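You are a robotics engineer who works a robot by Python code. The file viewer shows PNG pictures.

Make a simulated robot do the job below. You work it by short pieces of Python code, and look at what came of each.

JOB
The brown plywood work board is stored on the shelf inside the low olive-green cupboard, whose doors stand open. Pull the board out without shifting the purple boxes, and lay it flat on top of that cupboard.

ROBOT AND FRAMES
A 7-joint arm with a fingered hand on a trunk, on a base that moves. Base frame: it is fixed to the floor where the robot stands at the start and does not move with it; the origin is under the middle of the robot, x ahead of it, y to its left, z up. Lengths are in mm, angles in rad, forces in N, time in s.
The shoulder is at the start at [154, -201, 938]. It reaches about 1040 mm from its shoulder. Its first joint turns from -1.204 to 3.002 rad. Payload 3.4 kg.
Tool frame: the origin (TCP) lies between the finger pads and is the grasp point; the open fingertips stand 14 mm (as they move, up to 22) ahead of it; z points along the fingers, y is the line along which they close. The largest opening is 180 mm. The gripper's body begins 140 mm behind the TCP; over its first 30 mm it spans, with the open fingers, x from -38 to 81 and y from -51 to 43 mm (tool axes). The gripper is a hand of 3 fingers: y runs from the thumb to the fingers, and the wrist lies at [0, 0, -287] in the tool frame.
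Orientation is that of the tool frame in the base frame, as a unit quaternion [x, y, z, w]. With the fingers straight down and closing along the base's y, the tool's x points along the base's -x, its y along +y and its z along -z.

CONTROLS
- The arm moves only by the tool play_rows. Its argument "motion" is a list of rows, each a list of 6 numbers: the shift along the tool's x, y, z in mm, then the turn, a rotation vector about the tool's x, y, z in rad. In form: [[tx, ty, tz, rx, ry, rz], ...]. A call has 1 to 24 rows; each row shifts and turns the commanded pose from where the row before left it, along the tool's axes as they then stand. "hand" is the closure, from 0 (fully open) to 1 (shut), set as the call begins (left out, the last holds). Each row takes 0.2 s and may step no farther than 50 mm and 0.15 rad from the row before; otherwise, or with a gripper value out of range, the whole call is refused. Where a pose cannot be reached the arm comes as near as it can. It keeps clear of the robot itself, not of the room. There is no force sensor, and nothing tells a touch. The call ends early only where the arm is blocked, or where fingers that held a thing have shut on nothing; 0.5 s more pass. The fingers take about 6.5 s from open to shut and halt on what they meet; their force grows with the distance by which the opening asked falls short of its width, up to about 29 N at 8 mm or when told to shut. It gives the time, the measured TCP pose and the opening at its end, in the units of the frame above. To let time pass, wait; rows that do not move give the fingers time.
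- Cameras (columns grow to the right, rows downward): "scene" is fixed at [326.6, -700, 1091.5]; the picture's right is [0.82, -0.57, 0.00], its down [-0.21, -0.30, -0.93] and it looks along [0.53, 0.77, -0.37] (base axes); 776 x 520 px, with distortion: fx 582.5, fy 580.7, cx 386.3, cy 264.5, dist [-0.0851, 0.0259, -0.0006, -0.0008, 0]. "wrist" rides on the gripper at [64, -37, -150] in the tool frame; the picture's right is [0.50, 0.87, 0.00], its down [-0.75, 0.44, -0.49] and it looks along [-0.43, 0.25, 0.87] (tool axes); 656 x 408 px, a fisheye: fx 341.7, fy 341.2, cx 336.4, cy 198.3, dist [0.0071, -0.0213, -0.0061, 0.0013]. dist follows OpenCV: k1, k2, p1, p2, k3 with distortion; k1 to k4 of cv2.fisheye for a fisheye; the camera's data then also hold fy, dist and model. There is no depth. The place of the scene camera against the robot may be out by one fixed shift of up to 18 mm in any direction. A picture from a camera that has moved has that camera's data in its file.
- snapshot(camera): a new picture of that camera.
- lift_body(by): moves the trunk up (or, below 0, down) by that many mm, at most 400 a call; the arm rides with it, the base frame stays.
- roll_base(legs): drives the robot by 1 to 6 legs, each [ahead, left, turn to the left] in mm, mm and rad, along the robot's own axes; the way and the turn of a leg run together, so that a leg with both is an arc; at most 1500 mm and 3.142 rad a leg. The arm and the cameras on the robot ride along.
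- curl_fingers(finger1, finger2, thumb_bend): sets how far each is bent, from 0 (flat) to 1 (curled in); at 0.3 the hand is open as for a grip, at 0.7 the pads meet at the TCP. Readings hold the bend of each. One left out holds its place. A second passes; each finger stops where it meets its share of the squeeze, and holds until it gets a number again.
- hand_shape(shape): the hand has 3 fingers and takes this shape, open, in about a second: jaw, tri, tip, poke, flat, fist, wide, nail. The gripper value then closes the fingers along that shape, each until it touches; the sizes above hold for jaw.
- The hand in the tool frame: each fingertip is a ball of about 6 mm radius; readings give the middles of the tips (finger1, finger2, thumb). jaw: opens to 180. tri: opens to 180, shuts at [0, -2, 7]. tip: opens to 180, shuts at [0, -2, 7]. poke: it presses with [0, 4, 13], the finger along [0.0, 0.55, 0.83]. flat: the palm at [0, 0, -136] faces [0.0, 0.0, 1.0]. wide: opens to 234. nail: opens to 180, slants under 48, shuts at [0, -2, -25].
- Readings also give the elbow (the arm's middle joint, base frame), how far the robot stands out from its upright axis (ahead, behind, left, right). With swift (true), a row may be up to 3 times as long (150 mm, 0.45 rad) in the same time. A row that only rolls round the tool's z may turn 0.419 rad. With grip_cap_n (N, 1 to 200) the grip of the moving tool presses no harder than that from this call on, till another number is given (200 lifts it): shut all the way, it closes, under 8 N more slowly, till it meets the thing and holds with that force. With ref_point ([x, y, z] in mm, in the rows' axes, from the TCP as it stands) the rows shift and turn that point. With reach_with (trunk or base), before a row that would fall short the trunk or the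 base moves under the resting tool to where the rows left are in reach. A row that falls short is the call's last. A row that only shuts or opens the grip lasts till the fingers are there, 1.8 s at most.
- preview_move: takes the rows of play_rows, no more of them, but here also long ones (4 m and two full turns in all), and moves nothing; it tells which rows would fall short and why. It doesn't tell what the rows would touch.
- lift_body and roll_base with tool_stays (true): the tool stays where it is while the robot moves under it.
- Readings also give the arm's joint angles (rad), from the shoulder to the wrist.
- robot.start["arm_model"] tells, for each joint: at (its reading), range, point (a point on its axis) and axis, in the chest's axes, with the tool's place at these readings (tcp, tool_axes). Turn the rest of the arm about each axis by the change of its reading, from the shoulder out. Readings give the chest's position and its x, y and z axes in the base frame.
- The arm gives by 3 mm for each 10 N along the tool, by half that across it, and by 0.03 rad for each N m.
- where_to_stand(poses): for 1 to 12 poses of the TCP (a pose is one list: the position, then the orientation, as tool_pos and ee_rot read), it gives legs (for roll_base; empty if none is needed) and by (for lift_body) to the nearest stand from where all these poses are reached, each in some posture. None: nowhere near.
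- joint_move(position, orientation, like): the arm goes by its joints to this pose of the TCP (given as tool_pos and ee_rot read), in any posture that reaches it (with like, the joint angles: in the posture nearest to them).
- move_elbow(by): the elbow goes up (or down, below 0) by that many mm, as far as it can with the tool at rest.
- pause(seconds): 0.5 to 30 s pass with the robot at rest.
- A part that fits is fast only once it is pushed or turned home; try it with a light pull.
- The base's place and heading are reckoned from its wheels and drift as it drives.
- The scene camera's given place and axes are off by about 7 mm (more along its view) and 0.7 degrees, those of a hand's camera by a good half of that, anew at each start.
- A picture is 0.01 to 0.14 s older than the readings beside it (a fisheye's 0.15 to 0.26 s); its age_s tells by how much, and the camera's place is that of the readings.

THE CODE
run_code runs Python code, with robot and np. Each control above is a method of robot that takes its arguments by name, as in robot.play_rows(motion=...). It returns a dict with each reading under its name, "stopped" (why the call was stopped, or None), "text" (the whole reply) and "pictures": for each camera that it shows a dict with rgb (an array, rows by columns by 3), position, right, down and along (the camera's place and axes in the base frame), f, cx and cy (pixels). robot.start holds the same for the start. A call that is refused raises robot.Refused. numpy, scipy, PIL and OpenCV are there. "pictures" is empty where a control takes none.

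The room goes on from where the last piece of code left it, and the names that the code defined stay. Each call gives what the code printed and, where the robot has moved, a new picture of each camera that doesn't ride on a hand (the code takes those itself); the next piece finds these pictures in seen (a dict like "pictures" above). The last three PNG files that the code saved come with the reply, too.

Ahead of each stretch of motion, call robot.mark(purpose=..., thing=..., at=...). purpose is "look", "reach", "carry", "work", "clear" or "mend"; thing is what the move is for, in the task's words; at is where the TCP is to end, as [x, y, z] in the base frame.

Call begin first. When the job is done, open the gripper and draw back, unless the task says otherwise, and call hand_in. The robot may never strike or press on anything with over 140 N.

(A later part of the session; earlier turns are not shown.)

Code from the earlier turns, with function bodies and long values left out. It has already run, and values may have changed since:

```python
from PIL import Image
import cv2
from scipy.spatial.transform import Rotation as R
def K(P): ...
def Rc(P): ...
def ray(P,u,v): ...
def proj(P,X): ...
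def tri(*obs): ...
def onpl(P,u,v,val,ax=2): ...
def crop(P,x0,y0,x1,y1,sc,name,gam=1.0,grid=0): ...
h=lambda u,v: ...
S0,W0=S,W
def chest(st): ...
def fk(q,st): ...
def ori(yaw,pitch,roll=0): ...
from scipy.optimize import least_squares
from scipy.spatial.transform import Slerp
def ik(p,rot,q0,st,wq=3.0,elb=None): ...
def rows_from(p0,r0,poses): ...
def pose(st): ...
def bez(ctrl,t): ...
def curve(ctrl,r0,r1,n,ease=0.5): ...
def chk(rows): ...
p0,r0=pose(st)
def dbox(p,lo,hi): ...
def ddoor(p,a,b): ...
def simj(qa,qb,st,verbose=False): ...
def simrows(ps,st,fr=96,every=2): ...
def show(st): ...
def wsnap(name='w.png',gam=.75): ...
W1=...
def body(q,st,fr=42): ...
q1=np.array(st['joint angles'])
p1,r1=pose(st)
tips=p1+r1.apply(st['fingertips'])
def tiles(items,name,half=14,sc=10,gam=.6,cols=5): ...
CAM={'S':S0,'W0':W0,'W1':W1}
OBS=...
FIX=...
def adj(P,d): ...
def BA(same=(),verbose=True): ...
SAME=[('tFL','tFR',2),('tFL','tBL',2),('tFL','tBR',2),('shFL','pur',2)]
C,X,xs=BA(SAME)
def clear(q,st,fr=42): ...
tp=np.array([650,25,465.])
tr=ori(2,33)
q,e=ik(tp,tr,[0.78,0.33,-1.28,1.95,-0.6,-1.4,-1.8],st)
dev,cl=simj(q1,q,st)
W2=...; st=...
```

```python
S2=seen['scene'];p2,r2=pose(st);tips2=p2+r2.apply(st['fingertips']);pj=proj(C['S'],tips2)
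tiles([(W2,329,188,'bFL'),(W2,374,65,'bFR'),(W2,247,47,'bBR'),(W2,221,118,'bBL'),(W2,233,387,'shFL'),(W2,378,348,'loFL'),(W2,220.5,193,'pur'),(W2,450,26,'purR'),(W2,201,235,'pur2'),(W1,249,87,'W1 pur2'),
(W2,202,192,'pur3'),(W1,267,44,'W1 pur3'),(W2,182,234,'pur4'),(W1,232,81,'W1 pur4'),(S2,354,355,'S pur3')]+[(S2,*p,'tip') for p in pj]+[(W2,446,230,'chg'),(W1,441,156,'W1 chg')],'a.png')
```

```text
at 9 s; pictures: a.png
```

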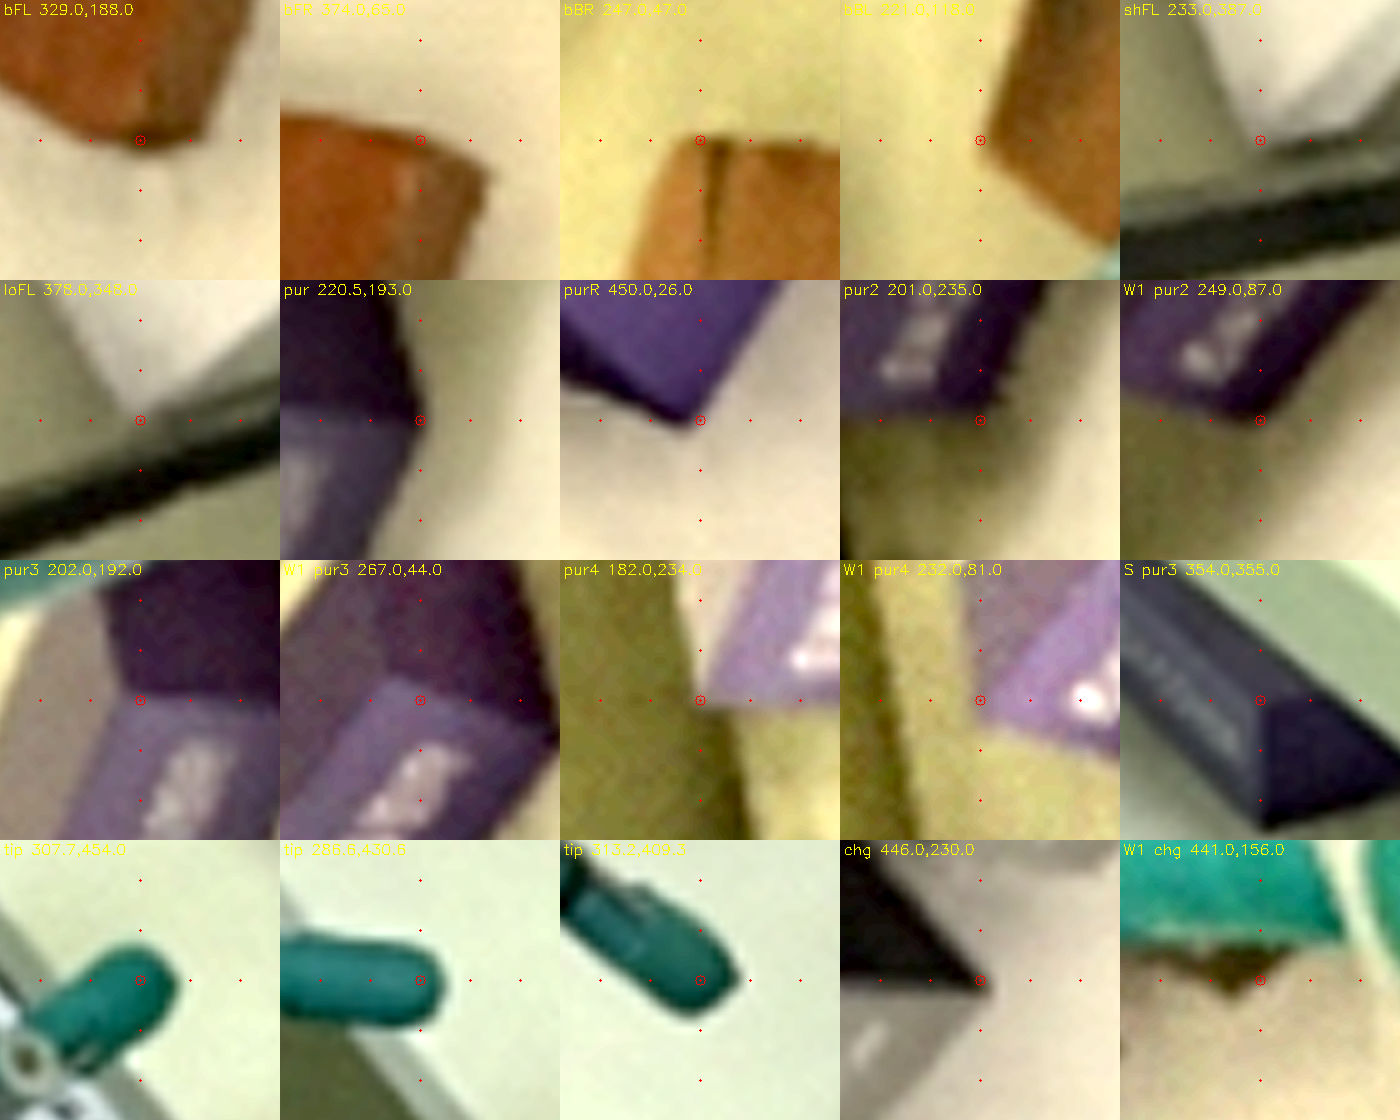

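```python
CAM['W2']=W2
OBS['bFL']['W2']=(327,190);OBS['bFR']={'W0':(172.7,143),'W2':(374,64.3)}
OBS['shFL']['W2']=(233,388.3);OBS['loFL']['W2']=(377.3,348.3);OBS['pur']['W2']=(221,193.3)
OBS['pur3']={'W2':(200.3,191.2),'W1':(263.8,41.7),'S':(354.3,355.5)};OBS['pur4']={'W2':(182,234.7),'W1':(231.8,82.5)}
OBS['bFLb']={'W2':(334.5,189.5),'S':(321,436.7),'W1':(414.5,42.5)}
for t,uv in zip(tips2,[(306.5,454.5),(284.3,431),(312.7,409)]): FIX.append(('S',t,uv,1.5))
SAME+=[('bFL','bFR',2),('pur3','pur4',2),('bFLb','pur',2),('bFLb','bFL',0),('bFLb','bFL',1)]
C,X,xs=BA(SAME)
zb=X['bFL'][2];zs=X['shFL'][2]
B={n:onpl(C['W2'],*uv,zb) for n,uv in dict(FL=(327,190),FR=(374,64.3),BR=(245,46.5),BL=(220.8,119.3)).items()};print(B)
for a,b in(('FL','FR'),('BL','BR'),('FL','BL'),('FR','BR')):
    d=B[b]-B[a];print(a,b,np.linalg.norm(d),np.degrees(np.arctan2(d[1],d[0])))
print('purR',onpl(C['W2'],448.7,27,zs),onpl(C['W2'],378,0,zs),onpl(C['W2'],466,0,zs))
print('shelf edge',onpl(C['W2'],543,0,zs),onpl(C['W2'],400,189,zs),onpl(C['S'],326,488,zs))
print('pen',onpl(C['S'],336,298.5,741),onpl(C['S'],434,287.5,741))
```

```text
cost 18.161026270503346 S [ 5.069 11.723 -5.655 -0.005 -0.002 -0.004] W [-0.367  1.893 -3.798 -0.001  0.002 -0.   ]
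tFL [644.2 442.5 736.7] [1.8 2.4 1.7]
tFR [ 648.5 -327.7  736.5] [2.5 2.4 1.7]
tBL [1170.2  445.2  736.7] [3.6 3.6 1.7]
tBR [1169.6 -328.4  737. ] [4.3 2.9 1.8]
bFL [725.2  92.7 383. ] [1.7 1.9 2.4]
shFL [669.  428.5 375. ] [1.8 3.7 2.5]
loFL [669.4 429.2  53. ] [2.9 6.9 7.8]
pur [904.2 260.2 375.1] [2.6 2.9 2.4]
f1k [510.6  49.4 548.4] [1.6 2.  3.5]
f1d [549.   68.4 521. ] [2.1 2.2 3.8]
thk [545.2 119.4 632.5] [3.3 5.3 2.3]
bFR [763.1 -17.4 383. ] [2.4 1.8 2.4]
pur3 [902.7 259.8 409.9] [3.  3.2 2.7]
pur4 [908.1 357.4 410. ] [3.7 4.1 2.7]
bFLb [725.5  92.1 375. ] [1.7 1.9 2.4]
{'FL': array([725.457,  93.269, 382.96 ]), 'FR': array([763.225, -17.404, 382.96 ]), 'BR': array([1033.119,   75.065,  382.96 ]), 'BL': array([994.28 , 187.087, 382.96 ])}
FL FR 116.93990083743567 -71.15766581574037
BL BR 118.56371885037034 -70.87808431361708
FL BL 284.7237643587961 19.238718467180316
FR BR 285.29570550174276 18.91209368554977
purR [725.683 -78.115 375.047] [819.049 -70.453 375.047] [ 727.276 -105.401  375.047]
shelf edge [ 670.578 -134.131  375.047] [672.19   42.816 375.047] [667.445 -32.853 375.047]
pen [676.573 -73.931 741.   ] [ 811.56  -119.918  741.   ]
at 9 s; pictures: none, as the robot has not moved
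```

```python
F=(B['FL']+B['FR'])/2;ax=np.array([np.cos(np.radians(19.05)),np.sin(np.radians(19.05)),0])
rd=ori(10,38);tipm=np.array([0,17.5,8.2])
press=F+138*ax;press[2]=383.3+6-3
pd=press-rd.apply(tipm);print(pd)
pc,rc=tp.copy(),tr
ps=curve([pc,[800,62,455],pd+[0,0,50],pd],rc,rd,13,ease=.9)
ps=[(p,Slerp([0,1],R.concatenate([rc,rd]))(min(1,(i+1)/9))) for i,(p,r) in enumerate(ps)]
rows=rows_from(pc,rc,ps);print(chk(rows));pv=robot.preview_move(motion=rows)['text'];print(pv);simrows(ps,st,36,2)
if pv.startswith('every'):
    robot.mark(purpose='reach',thing='brown plywood work board',at=pd.tolist())
    st=robot.play_rows(motion=rows,hand=0.68);show(st);pc,rc=ps[-1]
    print('err',pose(st)[0]-pc,(rc.inv()*pose(st)[1]).as_rotvec(),pose(st)[0]+pose(st)[1].apply(st['fingertips']))
    W3=wsnap();st3=st
```

```text
[879.03   83.723 405.139]
(13, np.float64(34.3), np.float64(0.018))
every row is in reach
fingertips at the last pose, as now bent (base frame): [[879.0, 46.0, 384.0], [866.0, 119.0, 384.0], [911.0, 89.0, 433.0]]
2 [682.  33. 463.] [ 0.81  0.35 -1.26  1.83 -0.51 -1.28 -1.81] 0.0 elb [ 286. -304.  590.] wr [444.  17. 624.] {'top': 121, 'shelf': 57, 'rd': 48, 'ld': 306, 'wall': 343}
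4 [744.  48. 459.] [ 0.91  0.29 -1.23  1.68 -0.39 -1.19 -1.86] 0.0 elb [ 325. -283.  601.] wr [510.  26. 625.] {'top': 84, 'shelf': 53, 'rd': 54, 'ld': 298, 'wall': 330}
6 [807.  65. 452.] [ 1.02  0.22 -1.21  1.49 -0.28 -1.07 -1.9 ] 0.0 elb [ 364. -256.  618.] wr [578.  35. 623.] {'top': 35, 'shelf': 47, 'rd': 65, 'ld': 296, 'wall': 316}
8 [853.  77. 441.] [ 1.1   0.16 -1.21  1.31 -0.2  -0.95 -1.94] 0.0 elb [ 390. -232.  634.] wr [627.  41. 615.] {'top': 22, 'shelf': 35, 'rd': 78, 'ld': 302, 'wall': 307}
10 [874.  82. 424.] [ 1.14  0.11 -1.22  1.17 -0.17 -0.86 -1.94] 0.0 elb [ 401. -215.  641.] wr [651.  43. 601.] {'top': 27, 'shelf': 18, 'rd': 90, 'ld': 303, 'wall': 302}
12 [879.  84. 408.] [ 1.14  0.09 -1.23  1.1  -0.19 -0.81 -1.92] 0.0 elb [ 401. -206.  641.] wr [656.  44. 585.] {'top': 39, 'shelf': 3, 'rd': 98, 'ld': 302, 'wall': 301}
13 [879.  84. 405.] [ 1.14  0.09 -1.23  1.09 -0.2  -0.81 -1.91] 0.0 elb [ 400. -205.  641.] wr [656.  44. 582.] {'top': 42, 'shelf': 0, 'rd': 99, 'ld': 302, 'wall': 301}
None {'clock': 11.9, 'tool_pos': [878.1, 85.4, 410.5], 'ee_rot': [0.688, -0.576, 0.283, -0.338], 'opening': 55.9, 'bend': [0.58, 0.59, 0.57], 'fingertips': [[29.6, 13.0, 4.8], [-29.7, 13.8, 6.0], [0.3, -35.3, 7.1]], 'joint angles': [1.136, 0.093, -1.227, 1.115, -0.208, -0.824, -1.913], 'elbow': [399.2, -209.5, 640.2], 'chest position': [139.9, -1.0, 946.2], 'robot x, y, heading': [0.6, 2.2, -0.0], 'trunk travel left (down, up)': [-54.0, 489.0], 'stands out': [916.0, 255.0, 236.0, 291.0]}
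err [-0.93   1.677  5.361] [ 0.006 -0.002 -0.001] [[879.224  55.532 397.278]
 [869.251 113.989 395.909]
 [904.922  89.886 434.102]]
at 12 s; pictures: scene, w.png
```

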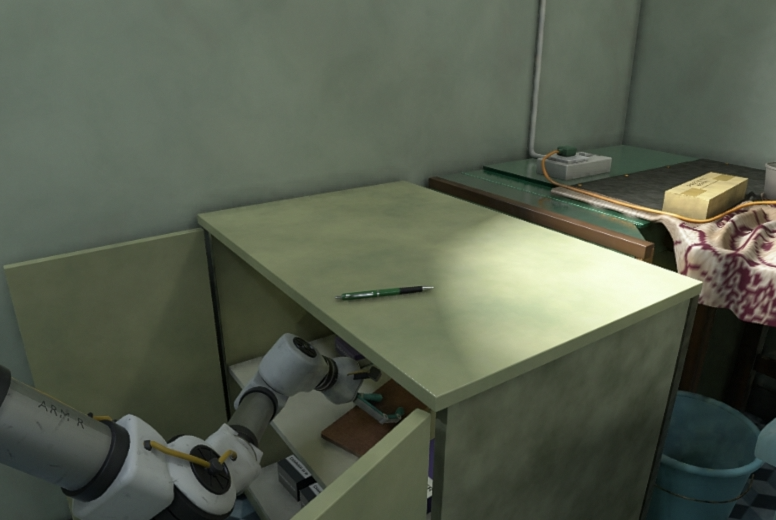

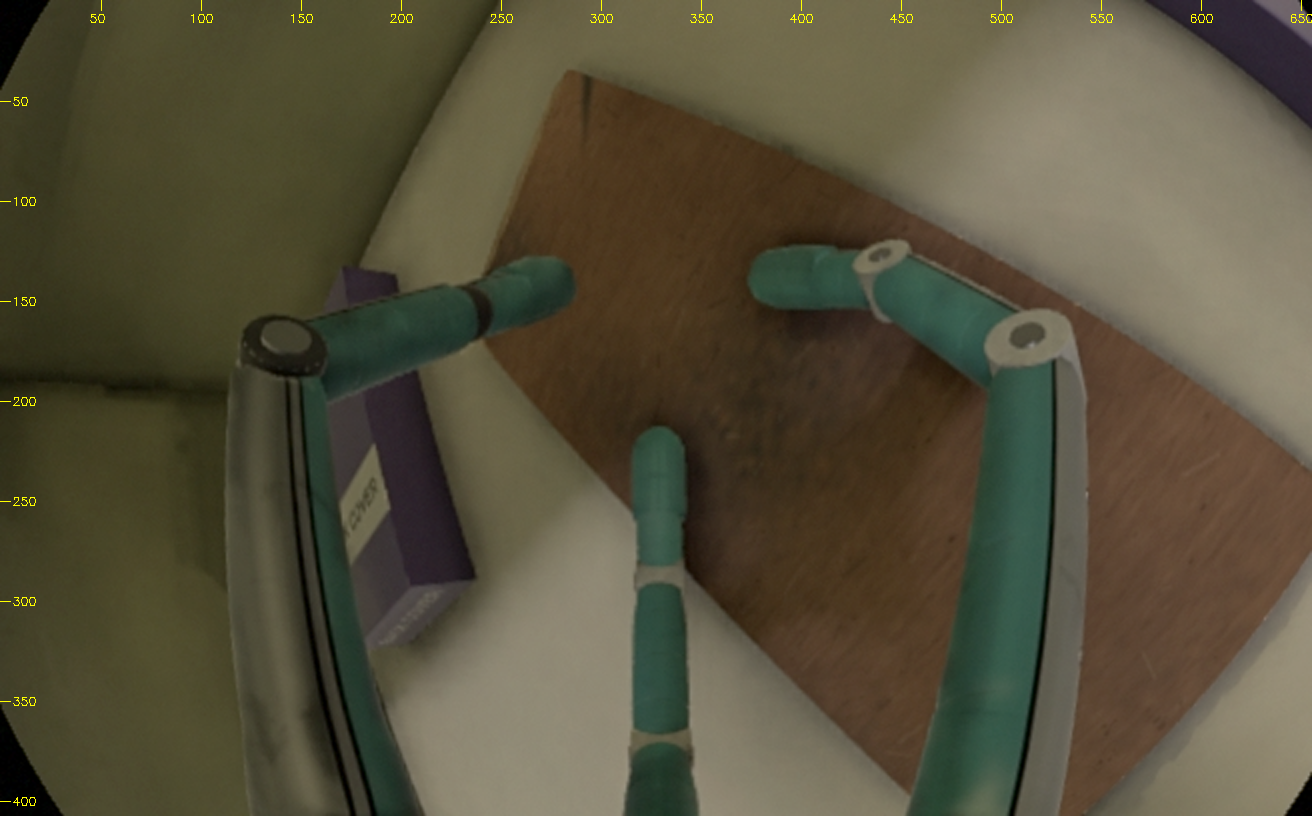

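```python
CAM['W3']=W3
OBS['bBR']={'W2':(245,46.5),'W3':(282.5,33.5)}
OBS['pur']['W3']=(237,288.5);OBS['pur3']['W3']=(205,292)
tiles([(W3,282.5,33.5,'bBR'),(W3,237,288.5,'pur'),(W3,205,292,'pur3'),(W3,171,133,'pb'),(W2,187,117,'pb')],'a.png')
SAME+=[('bFL','bBR',2)]
C,X,xs=BA(SAME)
for zb in (X['bFL'][2],388):
    zs=zb-8.5
    B={n:onpl(C['W2'],*uv,zb) for n,uv in dict(FL=(327,190),FR=(374,64.3),BR=(245,46.5),BL=(220.8,119.3)).items()};print(B)
    print('W3',[onpl(C['W3'],*uv,zb).round(1) for uv in((282.5,33.5),(655,235),(455,396),(300,243),(655,275),(543,407))])
    print('shelf edge',onpl(C['W2'],543,0,zs),onpl(C['W2'],400,189,zs),onpl(C['S'],326,488,zs))
```

```text
cost 20.59770142694919 S [ 6.233 11.737 -4.565 -0.005 -0.004 -0.005] W [-0.163  1.344 -3.489 -0.002  0.002 -0.002]
tFL [643.5 442.6 736.7] [1.7 2.2 1.7]
tFR [ 649.1 -327.3  736.5] [2.4 2.4 1.7]
tBL [1169.1  446.   736.6] [3.3 3.4 1.7]
tBR [1169.7 -327.2  736.9] [4.  2.8 1.7]
bFL [724.9  92.9 383.4] [1.5 1.8 2.1]
shFL [667.9 427.2 375.9] [1.6 3.2 2.1]
loFL [668.6 428.4  54.2] [2.7 6.6 7.4]
pur [902.9 260.7 375.9] [1.9 2.4 2.1]
f1k [510.8  49.2 548.6] [1.5 1.9 3.5]
f1d [549.   68.3 521.3] [2.1 2.2 3.8]
thk [545.3 119.3 632.3] [3.3 5.2 2.2]
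bFR [763.1 -16.8 383.4] [2.2 1.7 2.2]
pur3 [902.9 260.8 409.3] [1.9 2.5 2.1]
pur4 [908.5 359.  409.4] [2.9 3.3 2.1]
bFLb [725.1  92.2 375.7] [1.5 1.8 2.1]
bBR [1033.9   76.8  383.4] [3.4 2.1 2.2]
{'FL': array([725.216,  93.442, 383.429]), 'FR': array([763.218, -16.853, 383.429]), 'BR': array([1032.67 ,   76.205,  383.429]), 'BL': array([993.51 , 187.919, 383.429])}
W3 [array([1034. ,   76.9,  383.4]), array([768.7, -13.8, 383.4]), array([755.7, 105.7, 383.4]), array([883.6, 154. , 383.4]), array([755.3,  -5.3, 383.4]), array([730.4,  66.6, 383.4])]
shelf edge [ 671.437 -133.798  374.929] [672.579  43.214 374.929] [667.699 -32.213 374.929]
{'FL': array([721.028,  90.312, 388.   ]), 'FR': array([758.151, -17.435, 388.   ]), 'BR': array([1021.38 ,   73.473,  388.   ]), 'BL': array([983.125, 182.607, 388.   ])}
W3 [array([1026.7,   74.7,  388. ]), array([769.5, -13.2, 388. ]), array([756.9, 102.6, 388. ]), array([880.9, 149.5, 388. ]), array([756.4,  -5. , 388. ]), array([732.3,  64.7, 388. ])]
shelf edge [ 668.611 -131.767  379.5  ] [669.728  41.325 379.5  ] [665.497 -36.596 379.5  ]
at 12 s; pictures: a.png
```

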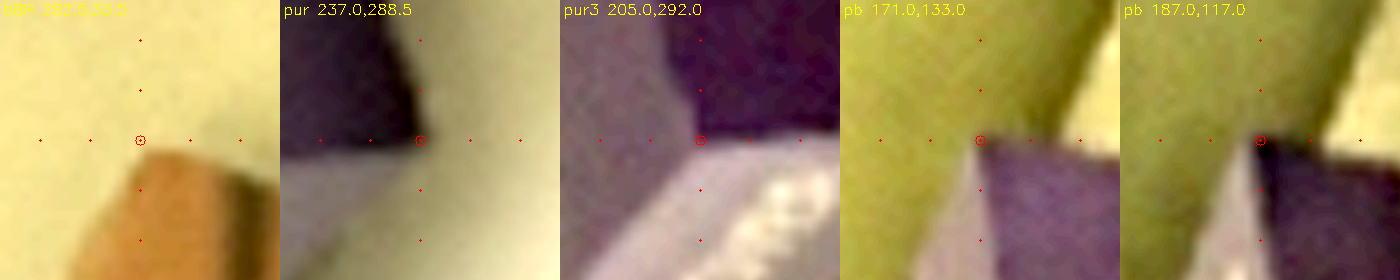

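```python
dd=np.array([-np.cos(np.radians(16)),-np.sin(np.radians(16)),0])
pend=pd+183*dd+[0,0,3.5]
def go(ps,**kw):
    global st,pc,rc
    rows=rows_from(pc,rc,ps);pv=robot.preview_move(motion=rows)['text'];print(chk(rows),pv.split('\n')[0])
    assert pv.startswith('every')
    st=robot.play_rows(motion=rows,**kw);show(st);pc,rc=np.array(ps[-1][0],float),ps[-1][1]
    print('err',pose(st)[0]-pc,(rc.inv()*pose(st)[1]).as_rotvec(),'\ntips',(pose(st)[0]+pose(st)[1].apply(st['fingertips'])).round(1).tolist())
robot.mark(purpose='work',thing='brown plywood work board',at=pend.tolist())
go([(pd+s*dd+[0,0,dz],rd) for s,dz in((4,2.5),(12,3.5),(24,3.5),(38,3.5),(52,3.5),(64,3.5),(72,3.5))])
W4=wsnap()
```

```text
(7, np.float64(14.0), np.float64(0.0)) every row is in reach
None {'clock': 13.9, 'tool_pos': [812.8, 66.2, 414.6], 'ee_rot': [0.687, -0.575, 0.285, -0.341], 'opening': 57.7, 'bend': [0.57, 0.57, 0.57], 'fingertips': [[30.7, 17.8, 7.1], [-30.9, 17.7, 6.7], [0.3, -35.3, 7.1]], 'joint angles': [1.018, 0.223, -1.229, 1.407, -0.276, -0.956, -1.899], 'elbow': [360.7, -256.4, 617.5], 'chest position': [139.9, -1.0, 946.1], 'robot x, y, heading': [0.6, 2.2, -0.0], 'trunk travel left (down, up)': [-54.0, 489.0], 'stands out': [848.0, 255.0, 236.0, 337.0]}
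err [2.981 2.322 5.961] [ 0.013 -0.003 -0.001] 
tips [[813.2, 35.1, 396.1], [802.1, 95.7, 396.5], [839.4, 70.7, 438.4]]
at 14 s; pictures: scene, w.png
```

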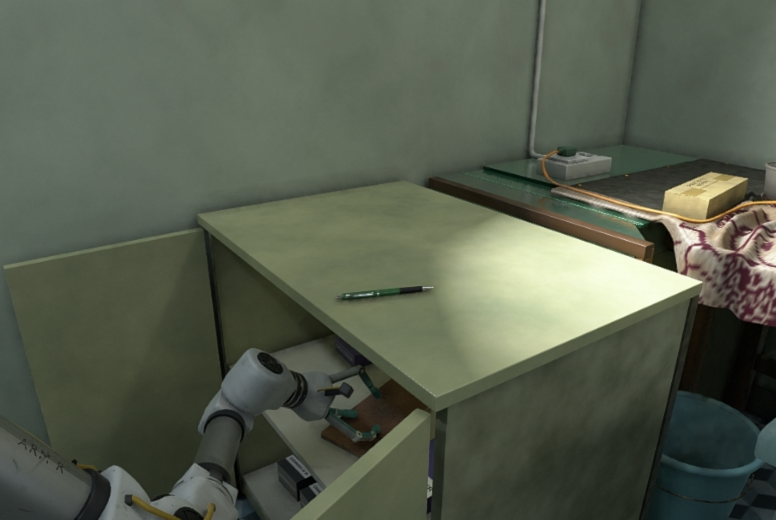

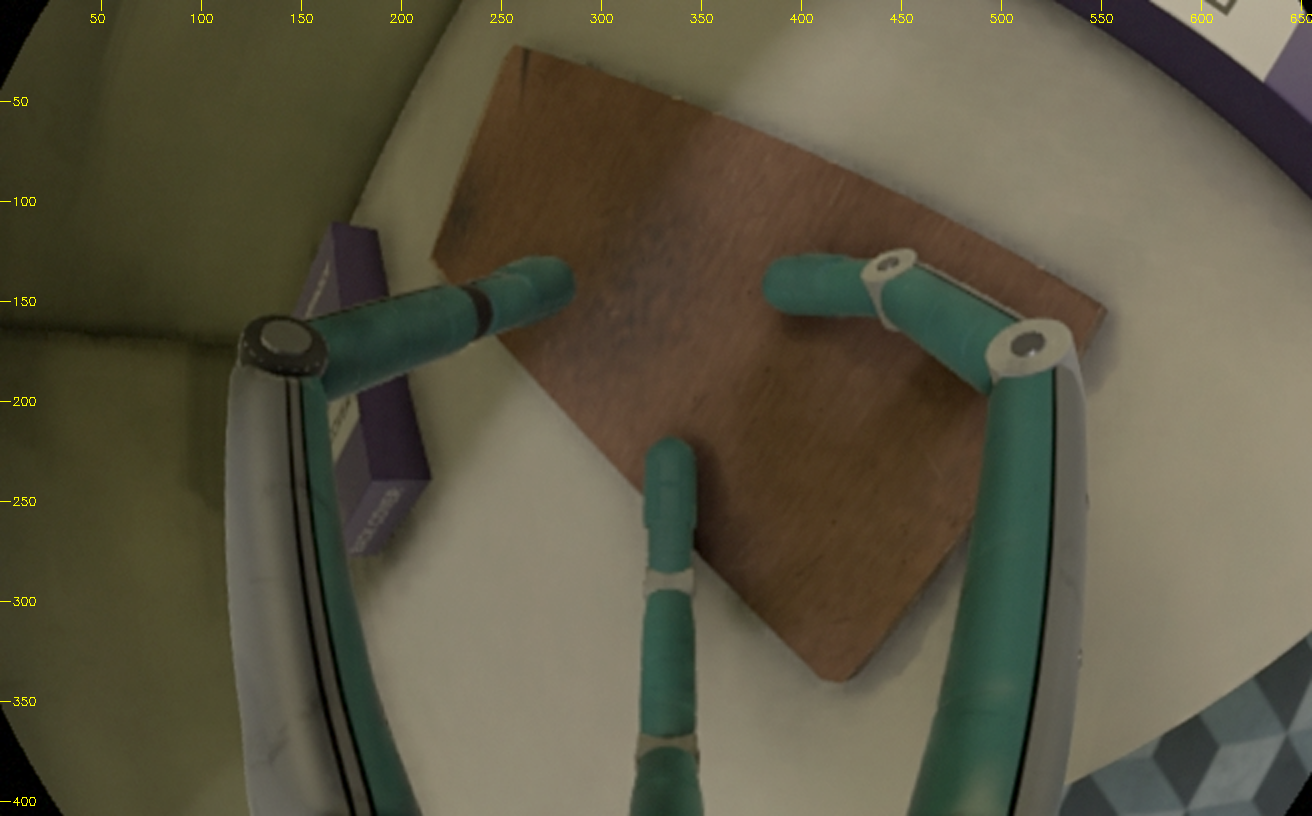

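```python
print(robot.preview_move(motion=[[0,0,0,0,0,0]])['text'])
print('if cmd kept',(pc+rc.apply(st['fingertips'])).round(1).tolist())
wc=lambda P:adj(P,xs[6:12])
for zb in (383.5,387):
    print([onpl(wc(W4),*uv,zb).round(1) for uv in((257,21.5),(215,129),(551,152),(416,345))])
S4=seen['scene'];crop(S4,290,350,440,470,8,'a.png',.65,10)
print(st['text'])
```

```text
every row is in reach
fingertips at the last pose, as now bent (base frame): [[810.0, 32.0, 390.0], [799.0, 93.0, 390.0], [836.0, 68.0, 432.0]]
if cmd kept [[809.9, 32.7, 390.2], [798.9, 93.3, 390.6], [836.8, 68.3, 432.1]]
[array([1028.3,   76.2,  383.5]), array([989.7, 188.6, 383.5]), array([758.3, -16.1, 383.5]), array([722. ,  95.6, 383.5])]
[array([1021.4,   74.1,  387. ]), array([983.7, 184. , 387. ]), array([757.5, -16. , 387. ]), array([722.1,  93.1, 387. ])]
clock: 13.9
tool_pos: [812.8, 66.2, 414.6]
ee_rot: [0.687, -0.575, 0.285, -0.341]
opening: 57.7
shape: jaw
bend: [0.57, 0.57, 0.57]
fingertips: [[30.7, 17.8, 7.1], [-30.9, 17.7, 6.7], [0.3, -35.3, 7.1]]
joint angles: [1.018, 0.223, -1.229, 1.407, -0.276, -0.956, -1.899]
elbow: [360.7, -256.4, 617.5]
joints allow a turn about the tool's z of: [5.76, -2.269]
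trunk travel left (down, up): [-54.0, 489.0]
robot x, y, heading: [0.6, 2.2, -0.0]
stands out: [848.0, 255.0, 236.0, 337.0]
chest position: [139.9, -1.0, 946.1]
chest axes: [[0.8892, 0.001, -0.4576], [0.0, 1.0, 0.0022], [0.4576, -0.002, 0.8892]]
at 14 s; pictures: scene, a.png
```

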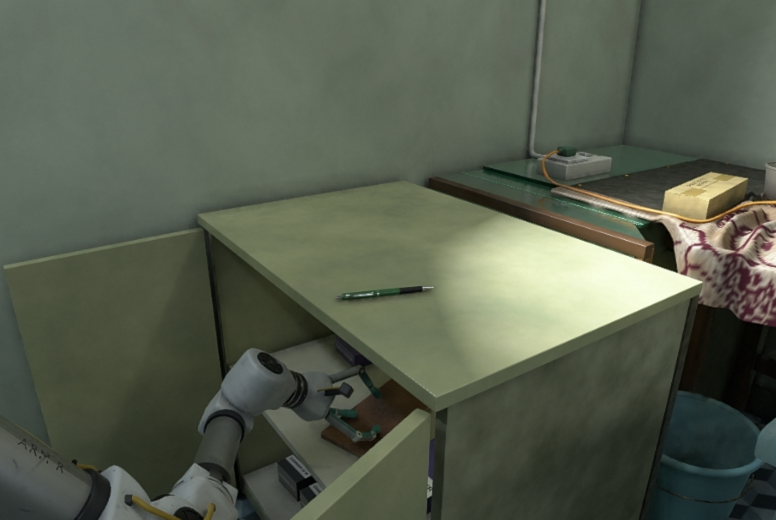

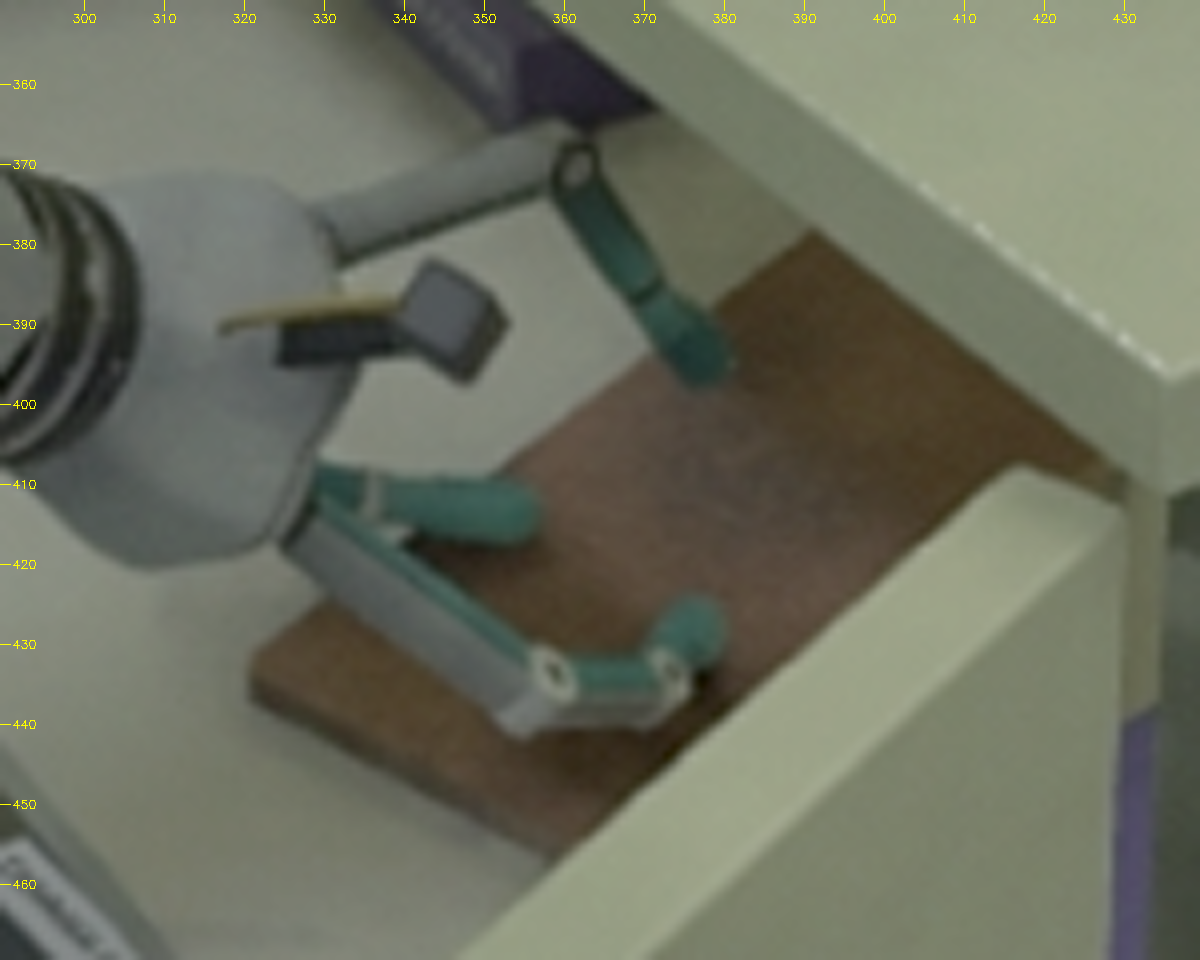

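```python
robot.mark(purpose='mend',thing='brown plywood work board',at=(pc+[0,0,-7]).tolist())
go([(pc+[0,0,-4],rd),(pc+[0,0,-7],rd)])
```

```text
(2, np.float64(4.0), np.float64(0.0)) every row is in reach
None {'clock': 14.9, 'tool_pos': [810.5, 66.6, 412.0], 'ee_rot': [0.687, -0.575, 0.285, -0.341], 'opening': 57.0, 'bend': [0.57, 0.58, 0.57], 'fingertips': [[30.7, 16.7, 6.7], [-30.6, 15.5, 6.8], [0.3, -35.3, 7.1]], 'joint angles': [1.016, 0.22, -1.23, 1.395, -0.281, -0.948, -1.894], 'elbow': [363.0, -254.6, 618.5], 'chest position': [138.8, -2.7, 947.0], 'robot x, y, heading': [0.5, 2.2, -0.0], 'trunk travel left (down, up)': [-54.0, 489.0], 'stands out': [847.0, 255.0, 236.0, 336.0]}
err [ 0.681  2.722 10.361] [ 0.013 -0.003 -0.001] 
tips [[811.2, 35.5, 394.6], [801.2, 96.0, 395.6], [837.1, 71.1, 435.8]]
at 15 s; pictures: scene
```

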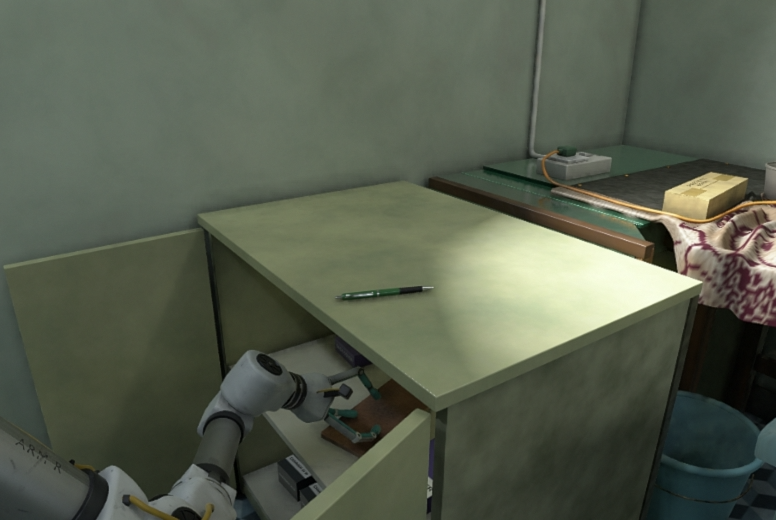

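```python
robot.mark(purpose='work',thing='brown plywood work board',at=(pc+24*dd).tolist())
go([(pc+s*dd,rd) for s in(5,12,19,24)])
W5=wsnap()
```

```text
(4, np.float64(7.0), np.float64(0.0)) every row is in reach
None {'clock': 16.3, 'tool_pos': [791.8, 59.3, 412.3], 'ee_rot': [0.685, -0.574, 0.287, -0.345], 'opening': 55.1, 'bend': [0.58, 0.58, 0.57], 'fingertips': [[28.9, 16.4, 6.1], [-28.0, 15.8, 7.0], [0.3, -35.3, 7.1]], 'joint angles': [0.977, 0.255, -1.232, 1.464, -0.318, -0.972, -1.878], 'elbow': [347.4, -268.3, 605.7], 'chest position': [139.0, -2.5, 947.0], 'robot x, y, heading': [0.7, 2.2, -0.0], 'trunk travel left (down, up)': [-54.0, 489.0], 'stands out': [827.0, 255.0, 236.0, 348.0]}
err [ 5.051  2.038 10.661] [ 0.023 -0.004  0.001] 
tips [[792.1, 30.0, 395.4], [783.1, 86.2, 395.5], [818.2, 63.7, 436.4]]
at 16 s; pictures: scene, w.png
```

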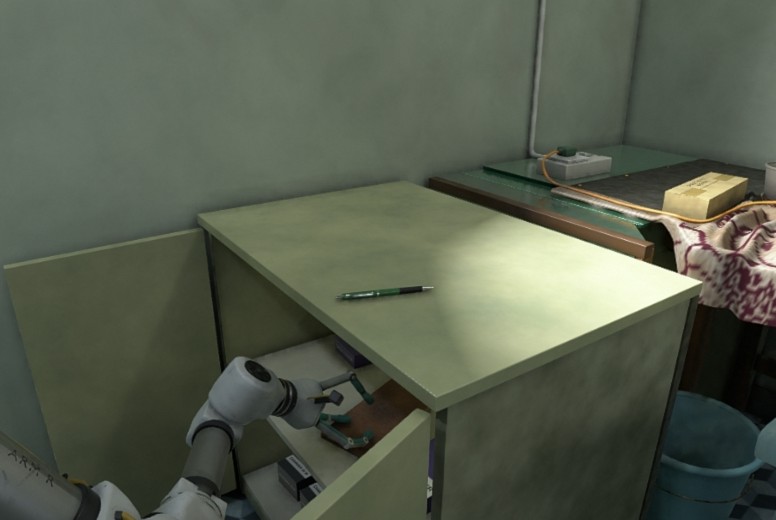

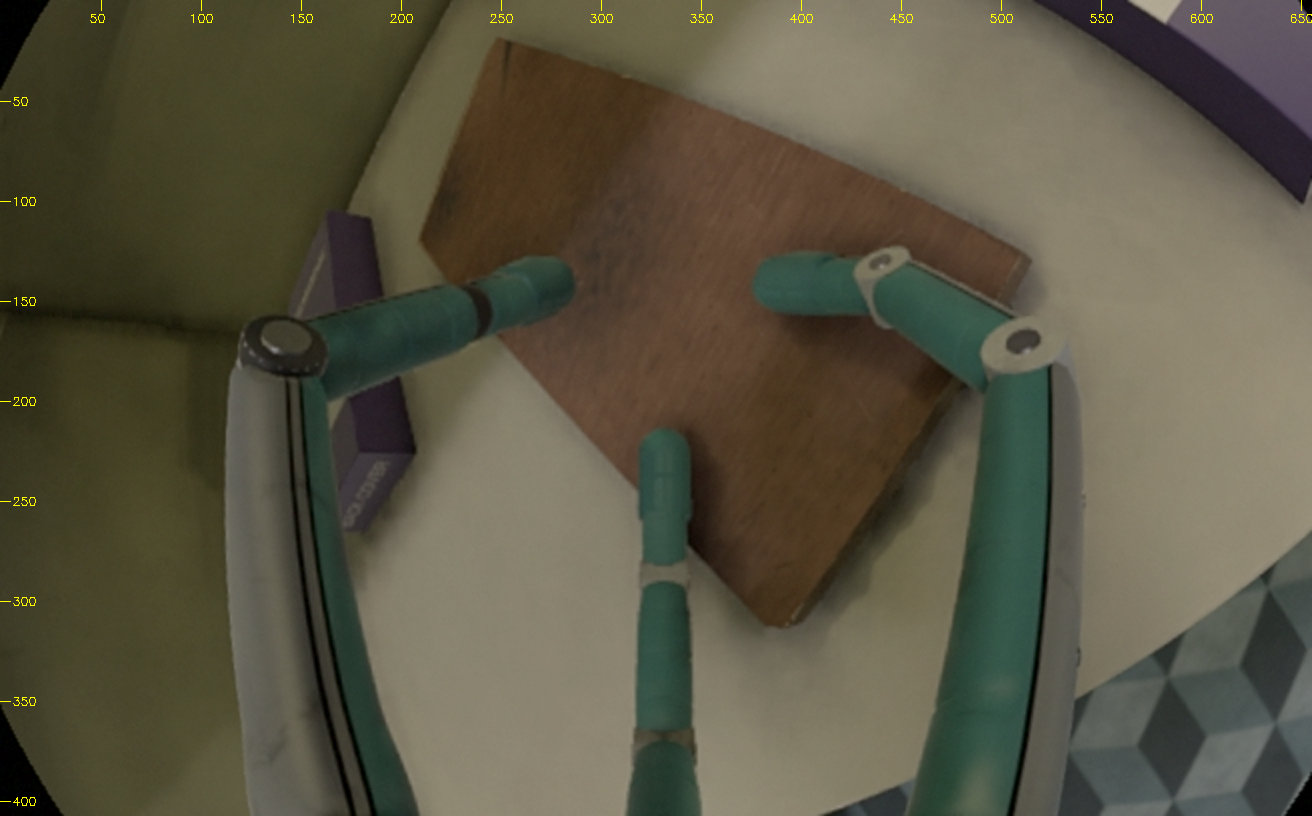

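```python
rh=ori(17,35);pa=np.array([825,66,456.])
robot.mark(purpose='mend',thing='brown plywood work board',at=pa.tolist())
go(curve([pc,pc+[0,0,45],pa],rc,rh,5))
st=robot.hand_shape(shape='poke');show(st)
print((pose(st)[0]+pose(st)[1].apply(st['fingertips'])).round(1))
W6=wsnap();S6=robot.snapshot(camera='scene')['pictures']['scene'];crop(S6,230,300,440,470,6,'a.png',.65,10);st6=st
```

```text
(5, np.float64(16.6), np.float64(0.033)) every row is in reach
None {'clock': 18.5, 'tool_pos': [824.5, 65.9, 455.8], 'ee_rot': [0.711, -0.53, 0.275, -0.371], 'opening': 56.7, 'bend': [0.57, 0.57, 0.57], 'fingertips': [[30.6, 18.1, 6.3], [-30.1, 17.7, 8.0], [0.3, -35.3, 7.1]], 'joint angles': [1.07, 0.302, -1.237, 1.51, -0.195, -0.895, -1.99], 'elbow': [372.9, -287.1, 634.7], 'chest position': [141.6, -2.5, 945.8], 'robot x, y, heading': [0.6, 2.2, -0.0], 'trunk travel left (down, up)': [-54.0, 489.0], 'stands out': [860.0, 255.0, 236.0, 367.0]}
err [-0.5 -0.1 -0.2] [0.    0.004 0.005] 
tips [[828.3, 35.1, 437.3], [812.4, 93.7, 436.8], [849.6, 73.0, 480.7]]
None {'clock': 20.1, 'tool_pos': [824.4, 65.9, 455.5], 'ee_rot': [0.711, -0.53, 0.275, -0.371], 'opening': 0.0, 'bend': [0.74, 0.74, 0.7], 'fingertips': [[12.0, 7.0, -41.2], [-13.1, 7.5, -45.1], [0.2, 3.2, 7.1]], 'joint angles': [1.068, 0.302, -1.237, 1.51, -0.195, -0.894, -1.99], 'elbow': [374.0, -289.4, 632.6], 'chest position': [141.5, -2.5, 945.8], 'robot x, y, heading': [0.6, 2.2, -0.0], 'trunk travel left (down, up)': [-54.0, 489.0], 'stands out': [838.0, 255.0, 236.0, 367.0]}
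[[791.7  43.5 473.4]
 [781.1  66.6 475.2]
 [828.3  66.9 448.8]]
at 20 s; pictures: scene, w.png, a.png
```

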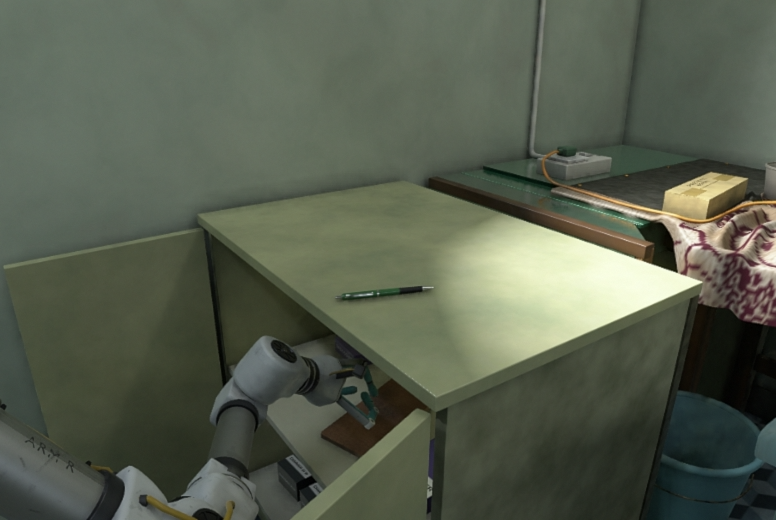

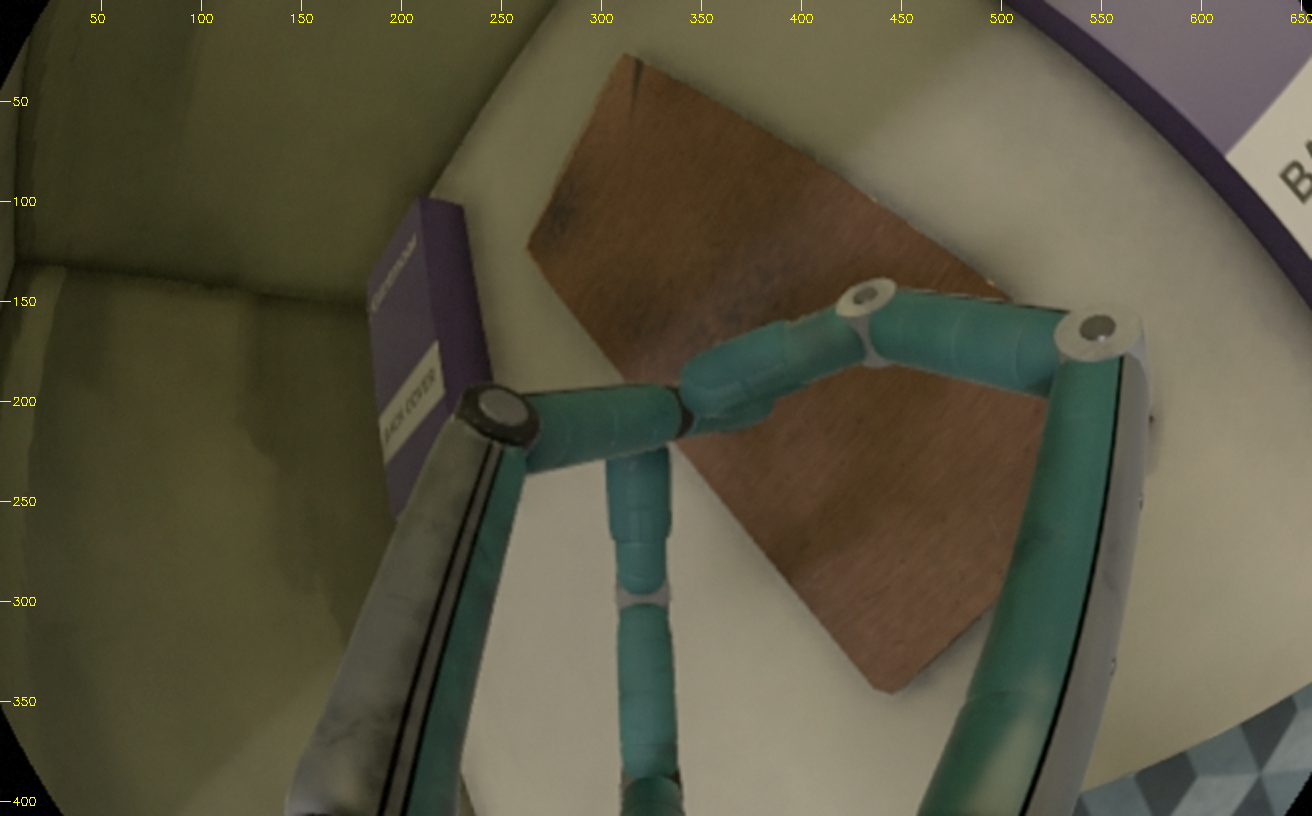

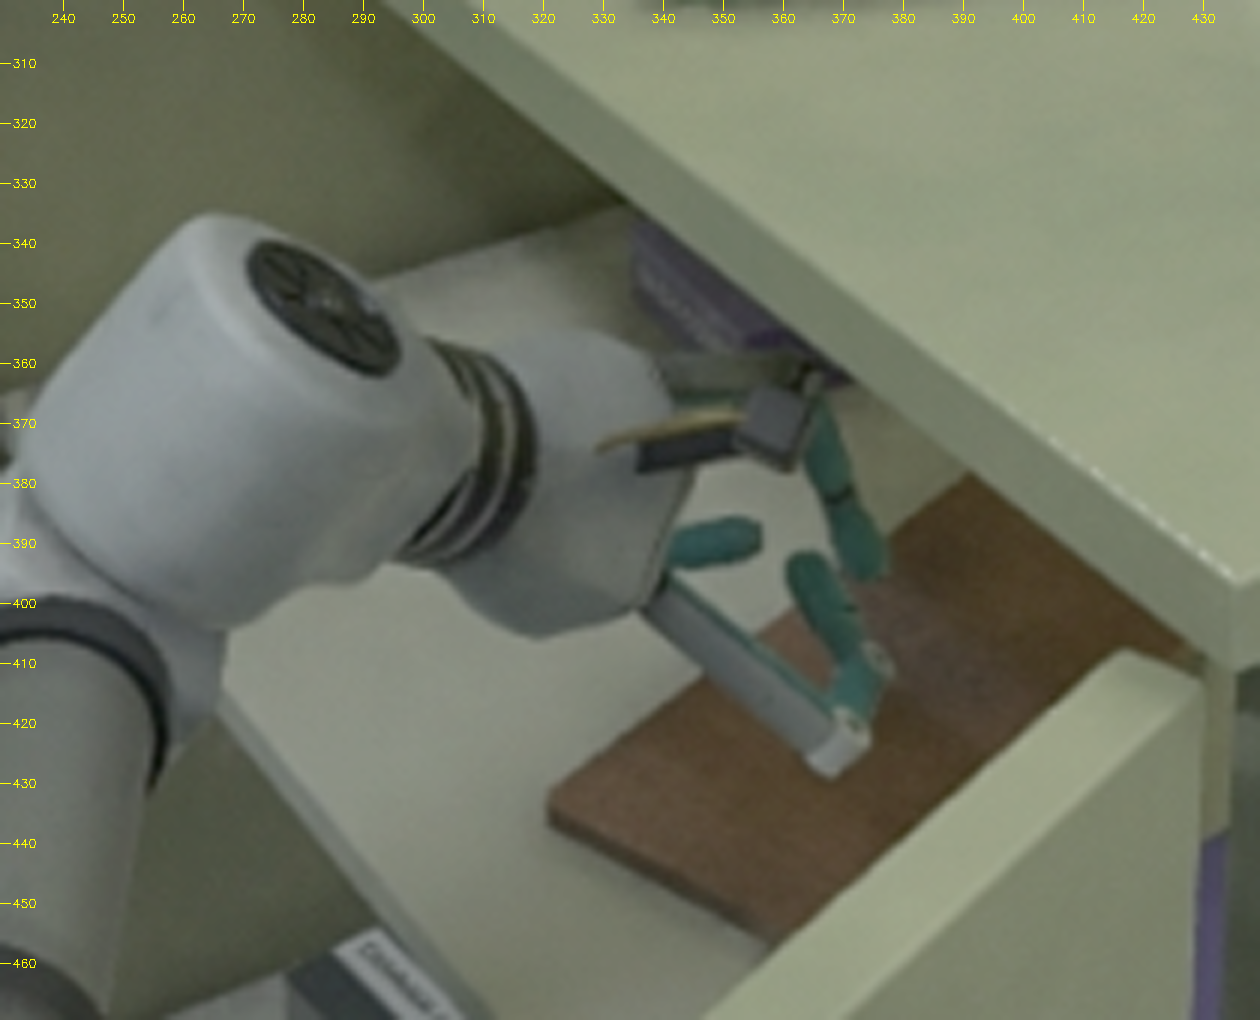

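```python
p6,r6=pose(st6);P=wc(W6)
def infinger(P,uv,p,r,n,off):
    o,d=ray(P,*uv);o=r.inv().apply(o-p);d=r.inv().apply(d);x=o+d*(off-o@n)/(d@n);return x-off*n
n1=np.array([.5,-.866,0])
for nm,uv in(('distal',(432,147)),('knuckle',(548.5,163.5))):
    x=infinger(P,uv,p6,r6,n1,7);print(nm,x,[(pt,round(float(ori(0,pt).apply(x-np.array([0,3.2,7.1]))[2]),1)) for pt in(35,40,45,50)])
print(r6.inv().apply(tri((P,432,147),(C['S'],375.7,409.3))[0]-p6))
print('cap',onpl(C['S'],283,351,-25,1),fk(st6['joint angles'],st6)[2][5])
print('top thickness',onpl(C['S'],435.5,411.5,-327.3,1),onpl(C['S'],435.7,397,-327.3,1))
CAM['W4']=W4;CAM['W6']=W6
OBS['bBR']={'W2':(245,46.5),'W3':(283,34),'W4':(257,21.5),'W6':(312,25.5)}
OBS['bBL']={'W2':(220.8,119.3),'W4':(215,129),'W6':(262.5,123)}
OBS['bFL']['W6']=(442.5,348);OBS['bFL']['W4']=(416,345);OBS['pur']['W4']=(215,239)
SAME+=[('bFL','bBL',2)]
C,X,xs=BA(SAME)
print('back wall',onpl(C['W6'],270,10,X['shFL'][2]),onpl(C['W6'],220,90,X['shFL'][2]))
def shifted(st,dx,dy,dz=0):
    s=dict(st);s['chest position']=list(np.array(st['chest position'])+[dx,dy,dz]);return s
rk=ori(19,46)
for dx,dy in((110,40),(140,45)):
    print(dx,dy);s=shifted(st,dx,dy)
    ps=[(np.array([840+dx,72+dy,418.]),rk),(np.array([1030,137,395.]),rk)]+[(np.array([1030,137,395.])-k*ax,rk) for k in(50,100,150,205)]
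    simrows(ps,s,6,1)
```

```text
distal [ 39.239  22.655 -34.596] [(35, 8.0), (40, 11.9), (45, 15.7), (50, 19.4)]
knuckle [ 61.665  35.603 -77.078] [(35, 21.7), (40, 29.3), (45, 36.6), (50, 43.7)]
[ 40.033  22.335 -26.811]
cap [613.694 -25.    654.477] [595.462  -1.769 622.776]
top thickness [ 649.664 -327.3    717.857] [ 649.04  -327.3    736.126]
cost 25.39792847334161 S [ 6.436 12.059 -3.772 -0.004 -0.004 -0.005] W [ 0.222  0.62  -3.386 -0.002  0.001 -0.003]
tFL [642.9 442.3 736.8] [1.6 2.1 1.6]
tFR [ 648.8 -327.2  736.6] [2.2 2.3 1.7]
tBL [1168.3  446.1  736.7] [3.2 3.2 1.7]
tBR [1169.  -326.6  737.1] [3.8 2.7 1.7]
bFL [724.1  92.8 384.5] [1.3 1.6 1.8]
shFL [667.4 426.7 376.4] [1.6 2.9 1.9]
loFL [668.2 428.1  55.3] [2.6 6.5 7.3]
pur [902.2 260.4 376.4] [1.7 2.2 1.9]
f1k [510.9  48.8 549.1] [1.5 1.9 3.4]
f1d [548.9  67.8 521.9] [2.1 2.1 3.7]
thk [545.3 118.8 632.2] [3.3 5.1 2.2]
bFR [762.  -16.6 384.5] [1.9 1.7 1.9]
pur3 [902.4 261.  409.5] [1.8 2.3 1.9]
pur4 [908.1 359.2 409.7] [2.8 3.  2. ]
bFLb [724.5  92.1 376.3] [1.3 1.6 1.8]
bBR [1030.5   76.3  384.5] [2.8 2.  1.9]
bBL [990.8 187.2 384.5] [2.6 2.3 1.9]
back wall [1148.073  124.105  376.388] [1139.073  269.092  376.388]
110 40
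1 [950. 112. 418.] [ 1.18  0.24 -1.27  1.37  0.13 -0.92 -2.17] 0.0 elb [ 520. -223.  654.] wr [761.  47. 625.] {'top': -14, 'shelf': 24, 'rd': 39, 'ld': 319, 'wall': 286}
2 [1030.  137.  395.] [ 1.31  0.02 -1.3   0.88  0.25 -0.68 -2.26] 0.1 elb [ 557. -139.  686.] wr [841.  72. 602.] {'top': -2, 'shelf': 1, 'rd': 104, 'ld': 327, 'wall': 261}
3 [983. 121. 395.] [ 1.22  0.15 -1.28  1.16  0.16 -0.8  -2.19] 0.0 elb [ 533. -190.  661.] wr [794.  56. 602.] {'top': 9, 'shelf': 1, 'rd': 65, 'ld': 322, 'wall': 277}
4 [935. 104. 395.] [ 1.14  0.25 -1.28  1.37  0.08 -0.89 -2.15] 0.0 elb [ 507. -230.  644.] wr [747.  39. 602.] {'top': 9, 'shelf': 1, 'rd': 37, 'ld': 322, 'wall': 293}
5 [888.  88. 395.] [ 1.06  0.34 -1.28  1.54  0.02 -0.95 -2.11] 0.0 elb [ 479. -263.  632.] wr [699.  23. 602.] {'top': 9, 'shelf': 1, 'rd': 16, 'ld': 317, 'wall': 310}
6 [836.  70. 395.] [ 0.97  0.43 -1.28  1.71 -0.06 -1.01 -2.07] 0.0 elb [ 447. -296.  624.] wr [647.   5. 602.] {'top': 19, 'shelf': 1, 'rd': -2, 'ld': 312, 'wall': 328}
140 45
1 [980. 117. 418.] [ 1.18  0.24 -1.27  1.37  0.13 -0.92 -2.17] 0.0 elb [ 550. -218.  654.] wr [791.  52. 625.] {'top': -14, 'shelf': 24, 'rd': 32, 'ld': 324, 'wall': 281}
2 [1030.  137.  395.] [ 1.25  0.1  -1.29  1.05  0.18 -0.76 -2.21] 0.0 elb [ 573. -164.  669.] wr [841.  72. 602.] {'top': 2, 'shelf': 1, 'rd': 75, 'ld': 327, 'wall': 261}
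3 [983. 121. 395.] [ 1.17  0.21 -1.28  1.29  0.11 -0.86 -2.16] 0.0 elb [ 547. -207.  650.] wr [794.  56. 602.] {'top': 9, 'shelf': 1, 'rd': 44, 'ld': 322, 'wall': 277}
4 [935. 104. 395.] [ 1.09  0.3  -1.28  1.47  0.04 -0.93 -2.12] 0.0 elb [ 520. -242.  635.] wr [747.  39. 602.] {'top': 9, 'shelf': 1, 'rd': 21, 'ld': 322, 'wall': 293}
5 [888.  88. 395.] [ 1.01  0.38 -1.28  1.63 -0.03 -0.99 -2.08] 0.0 elb [ 492. -273.  626.] wr [699.  23. 602.] {'top': 9, 'shelf': 1, 'rd': 2, 'ld': 317, 'wall': 310}
6 [836.  70. 395.] [ 0.92  0.47 -1.29  1.78 -0.11 -1.04 -2.04] 0.0 elb [ 459. -304.  620.] wr [647.   5. 602.] {'top': 19, 'shelf': 1, 'rd': -14, 'ld': 312, 'wall': 328}
at 20 s; pictures: none, as the robot has not moved
```

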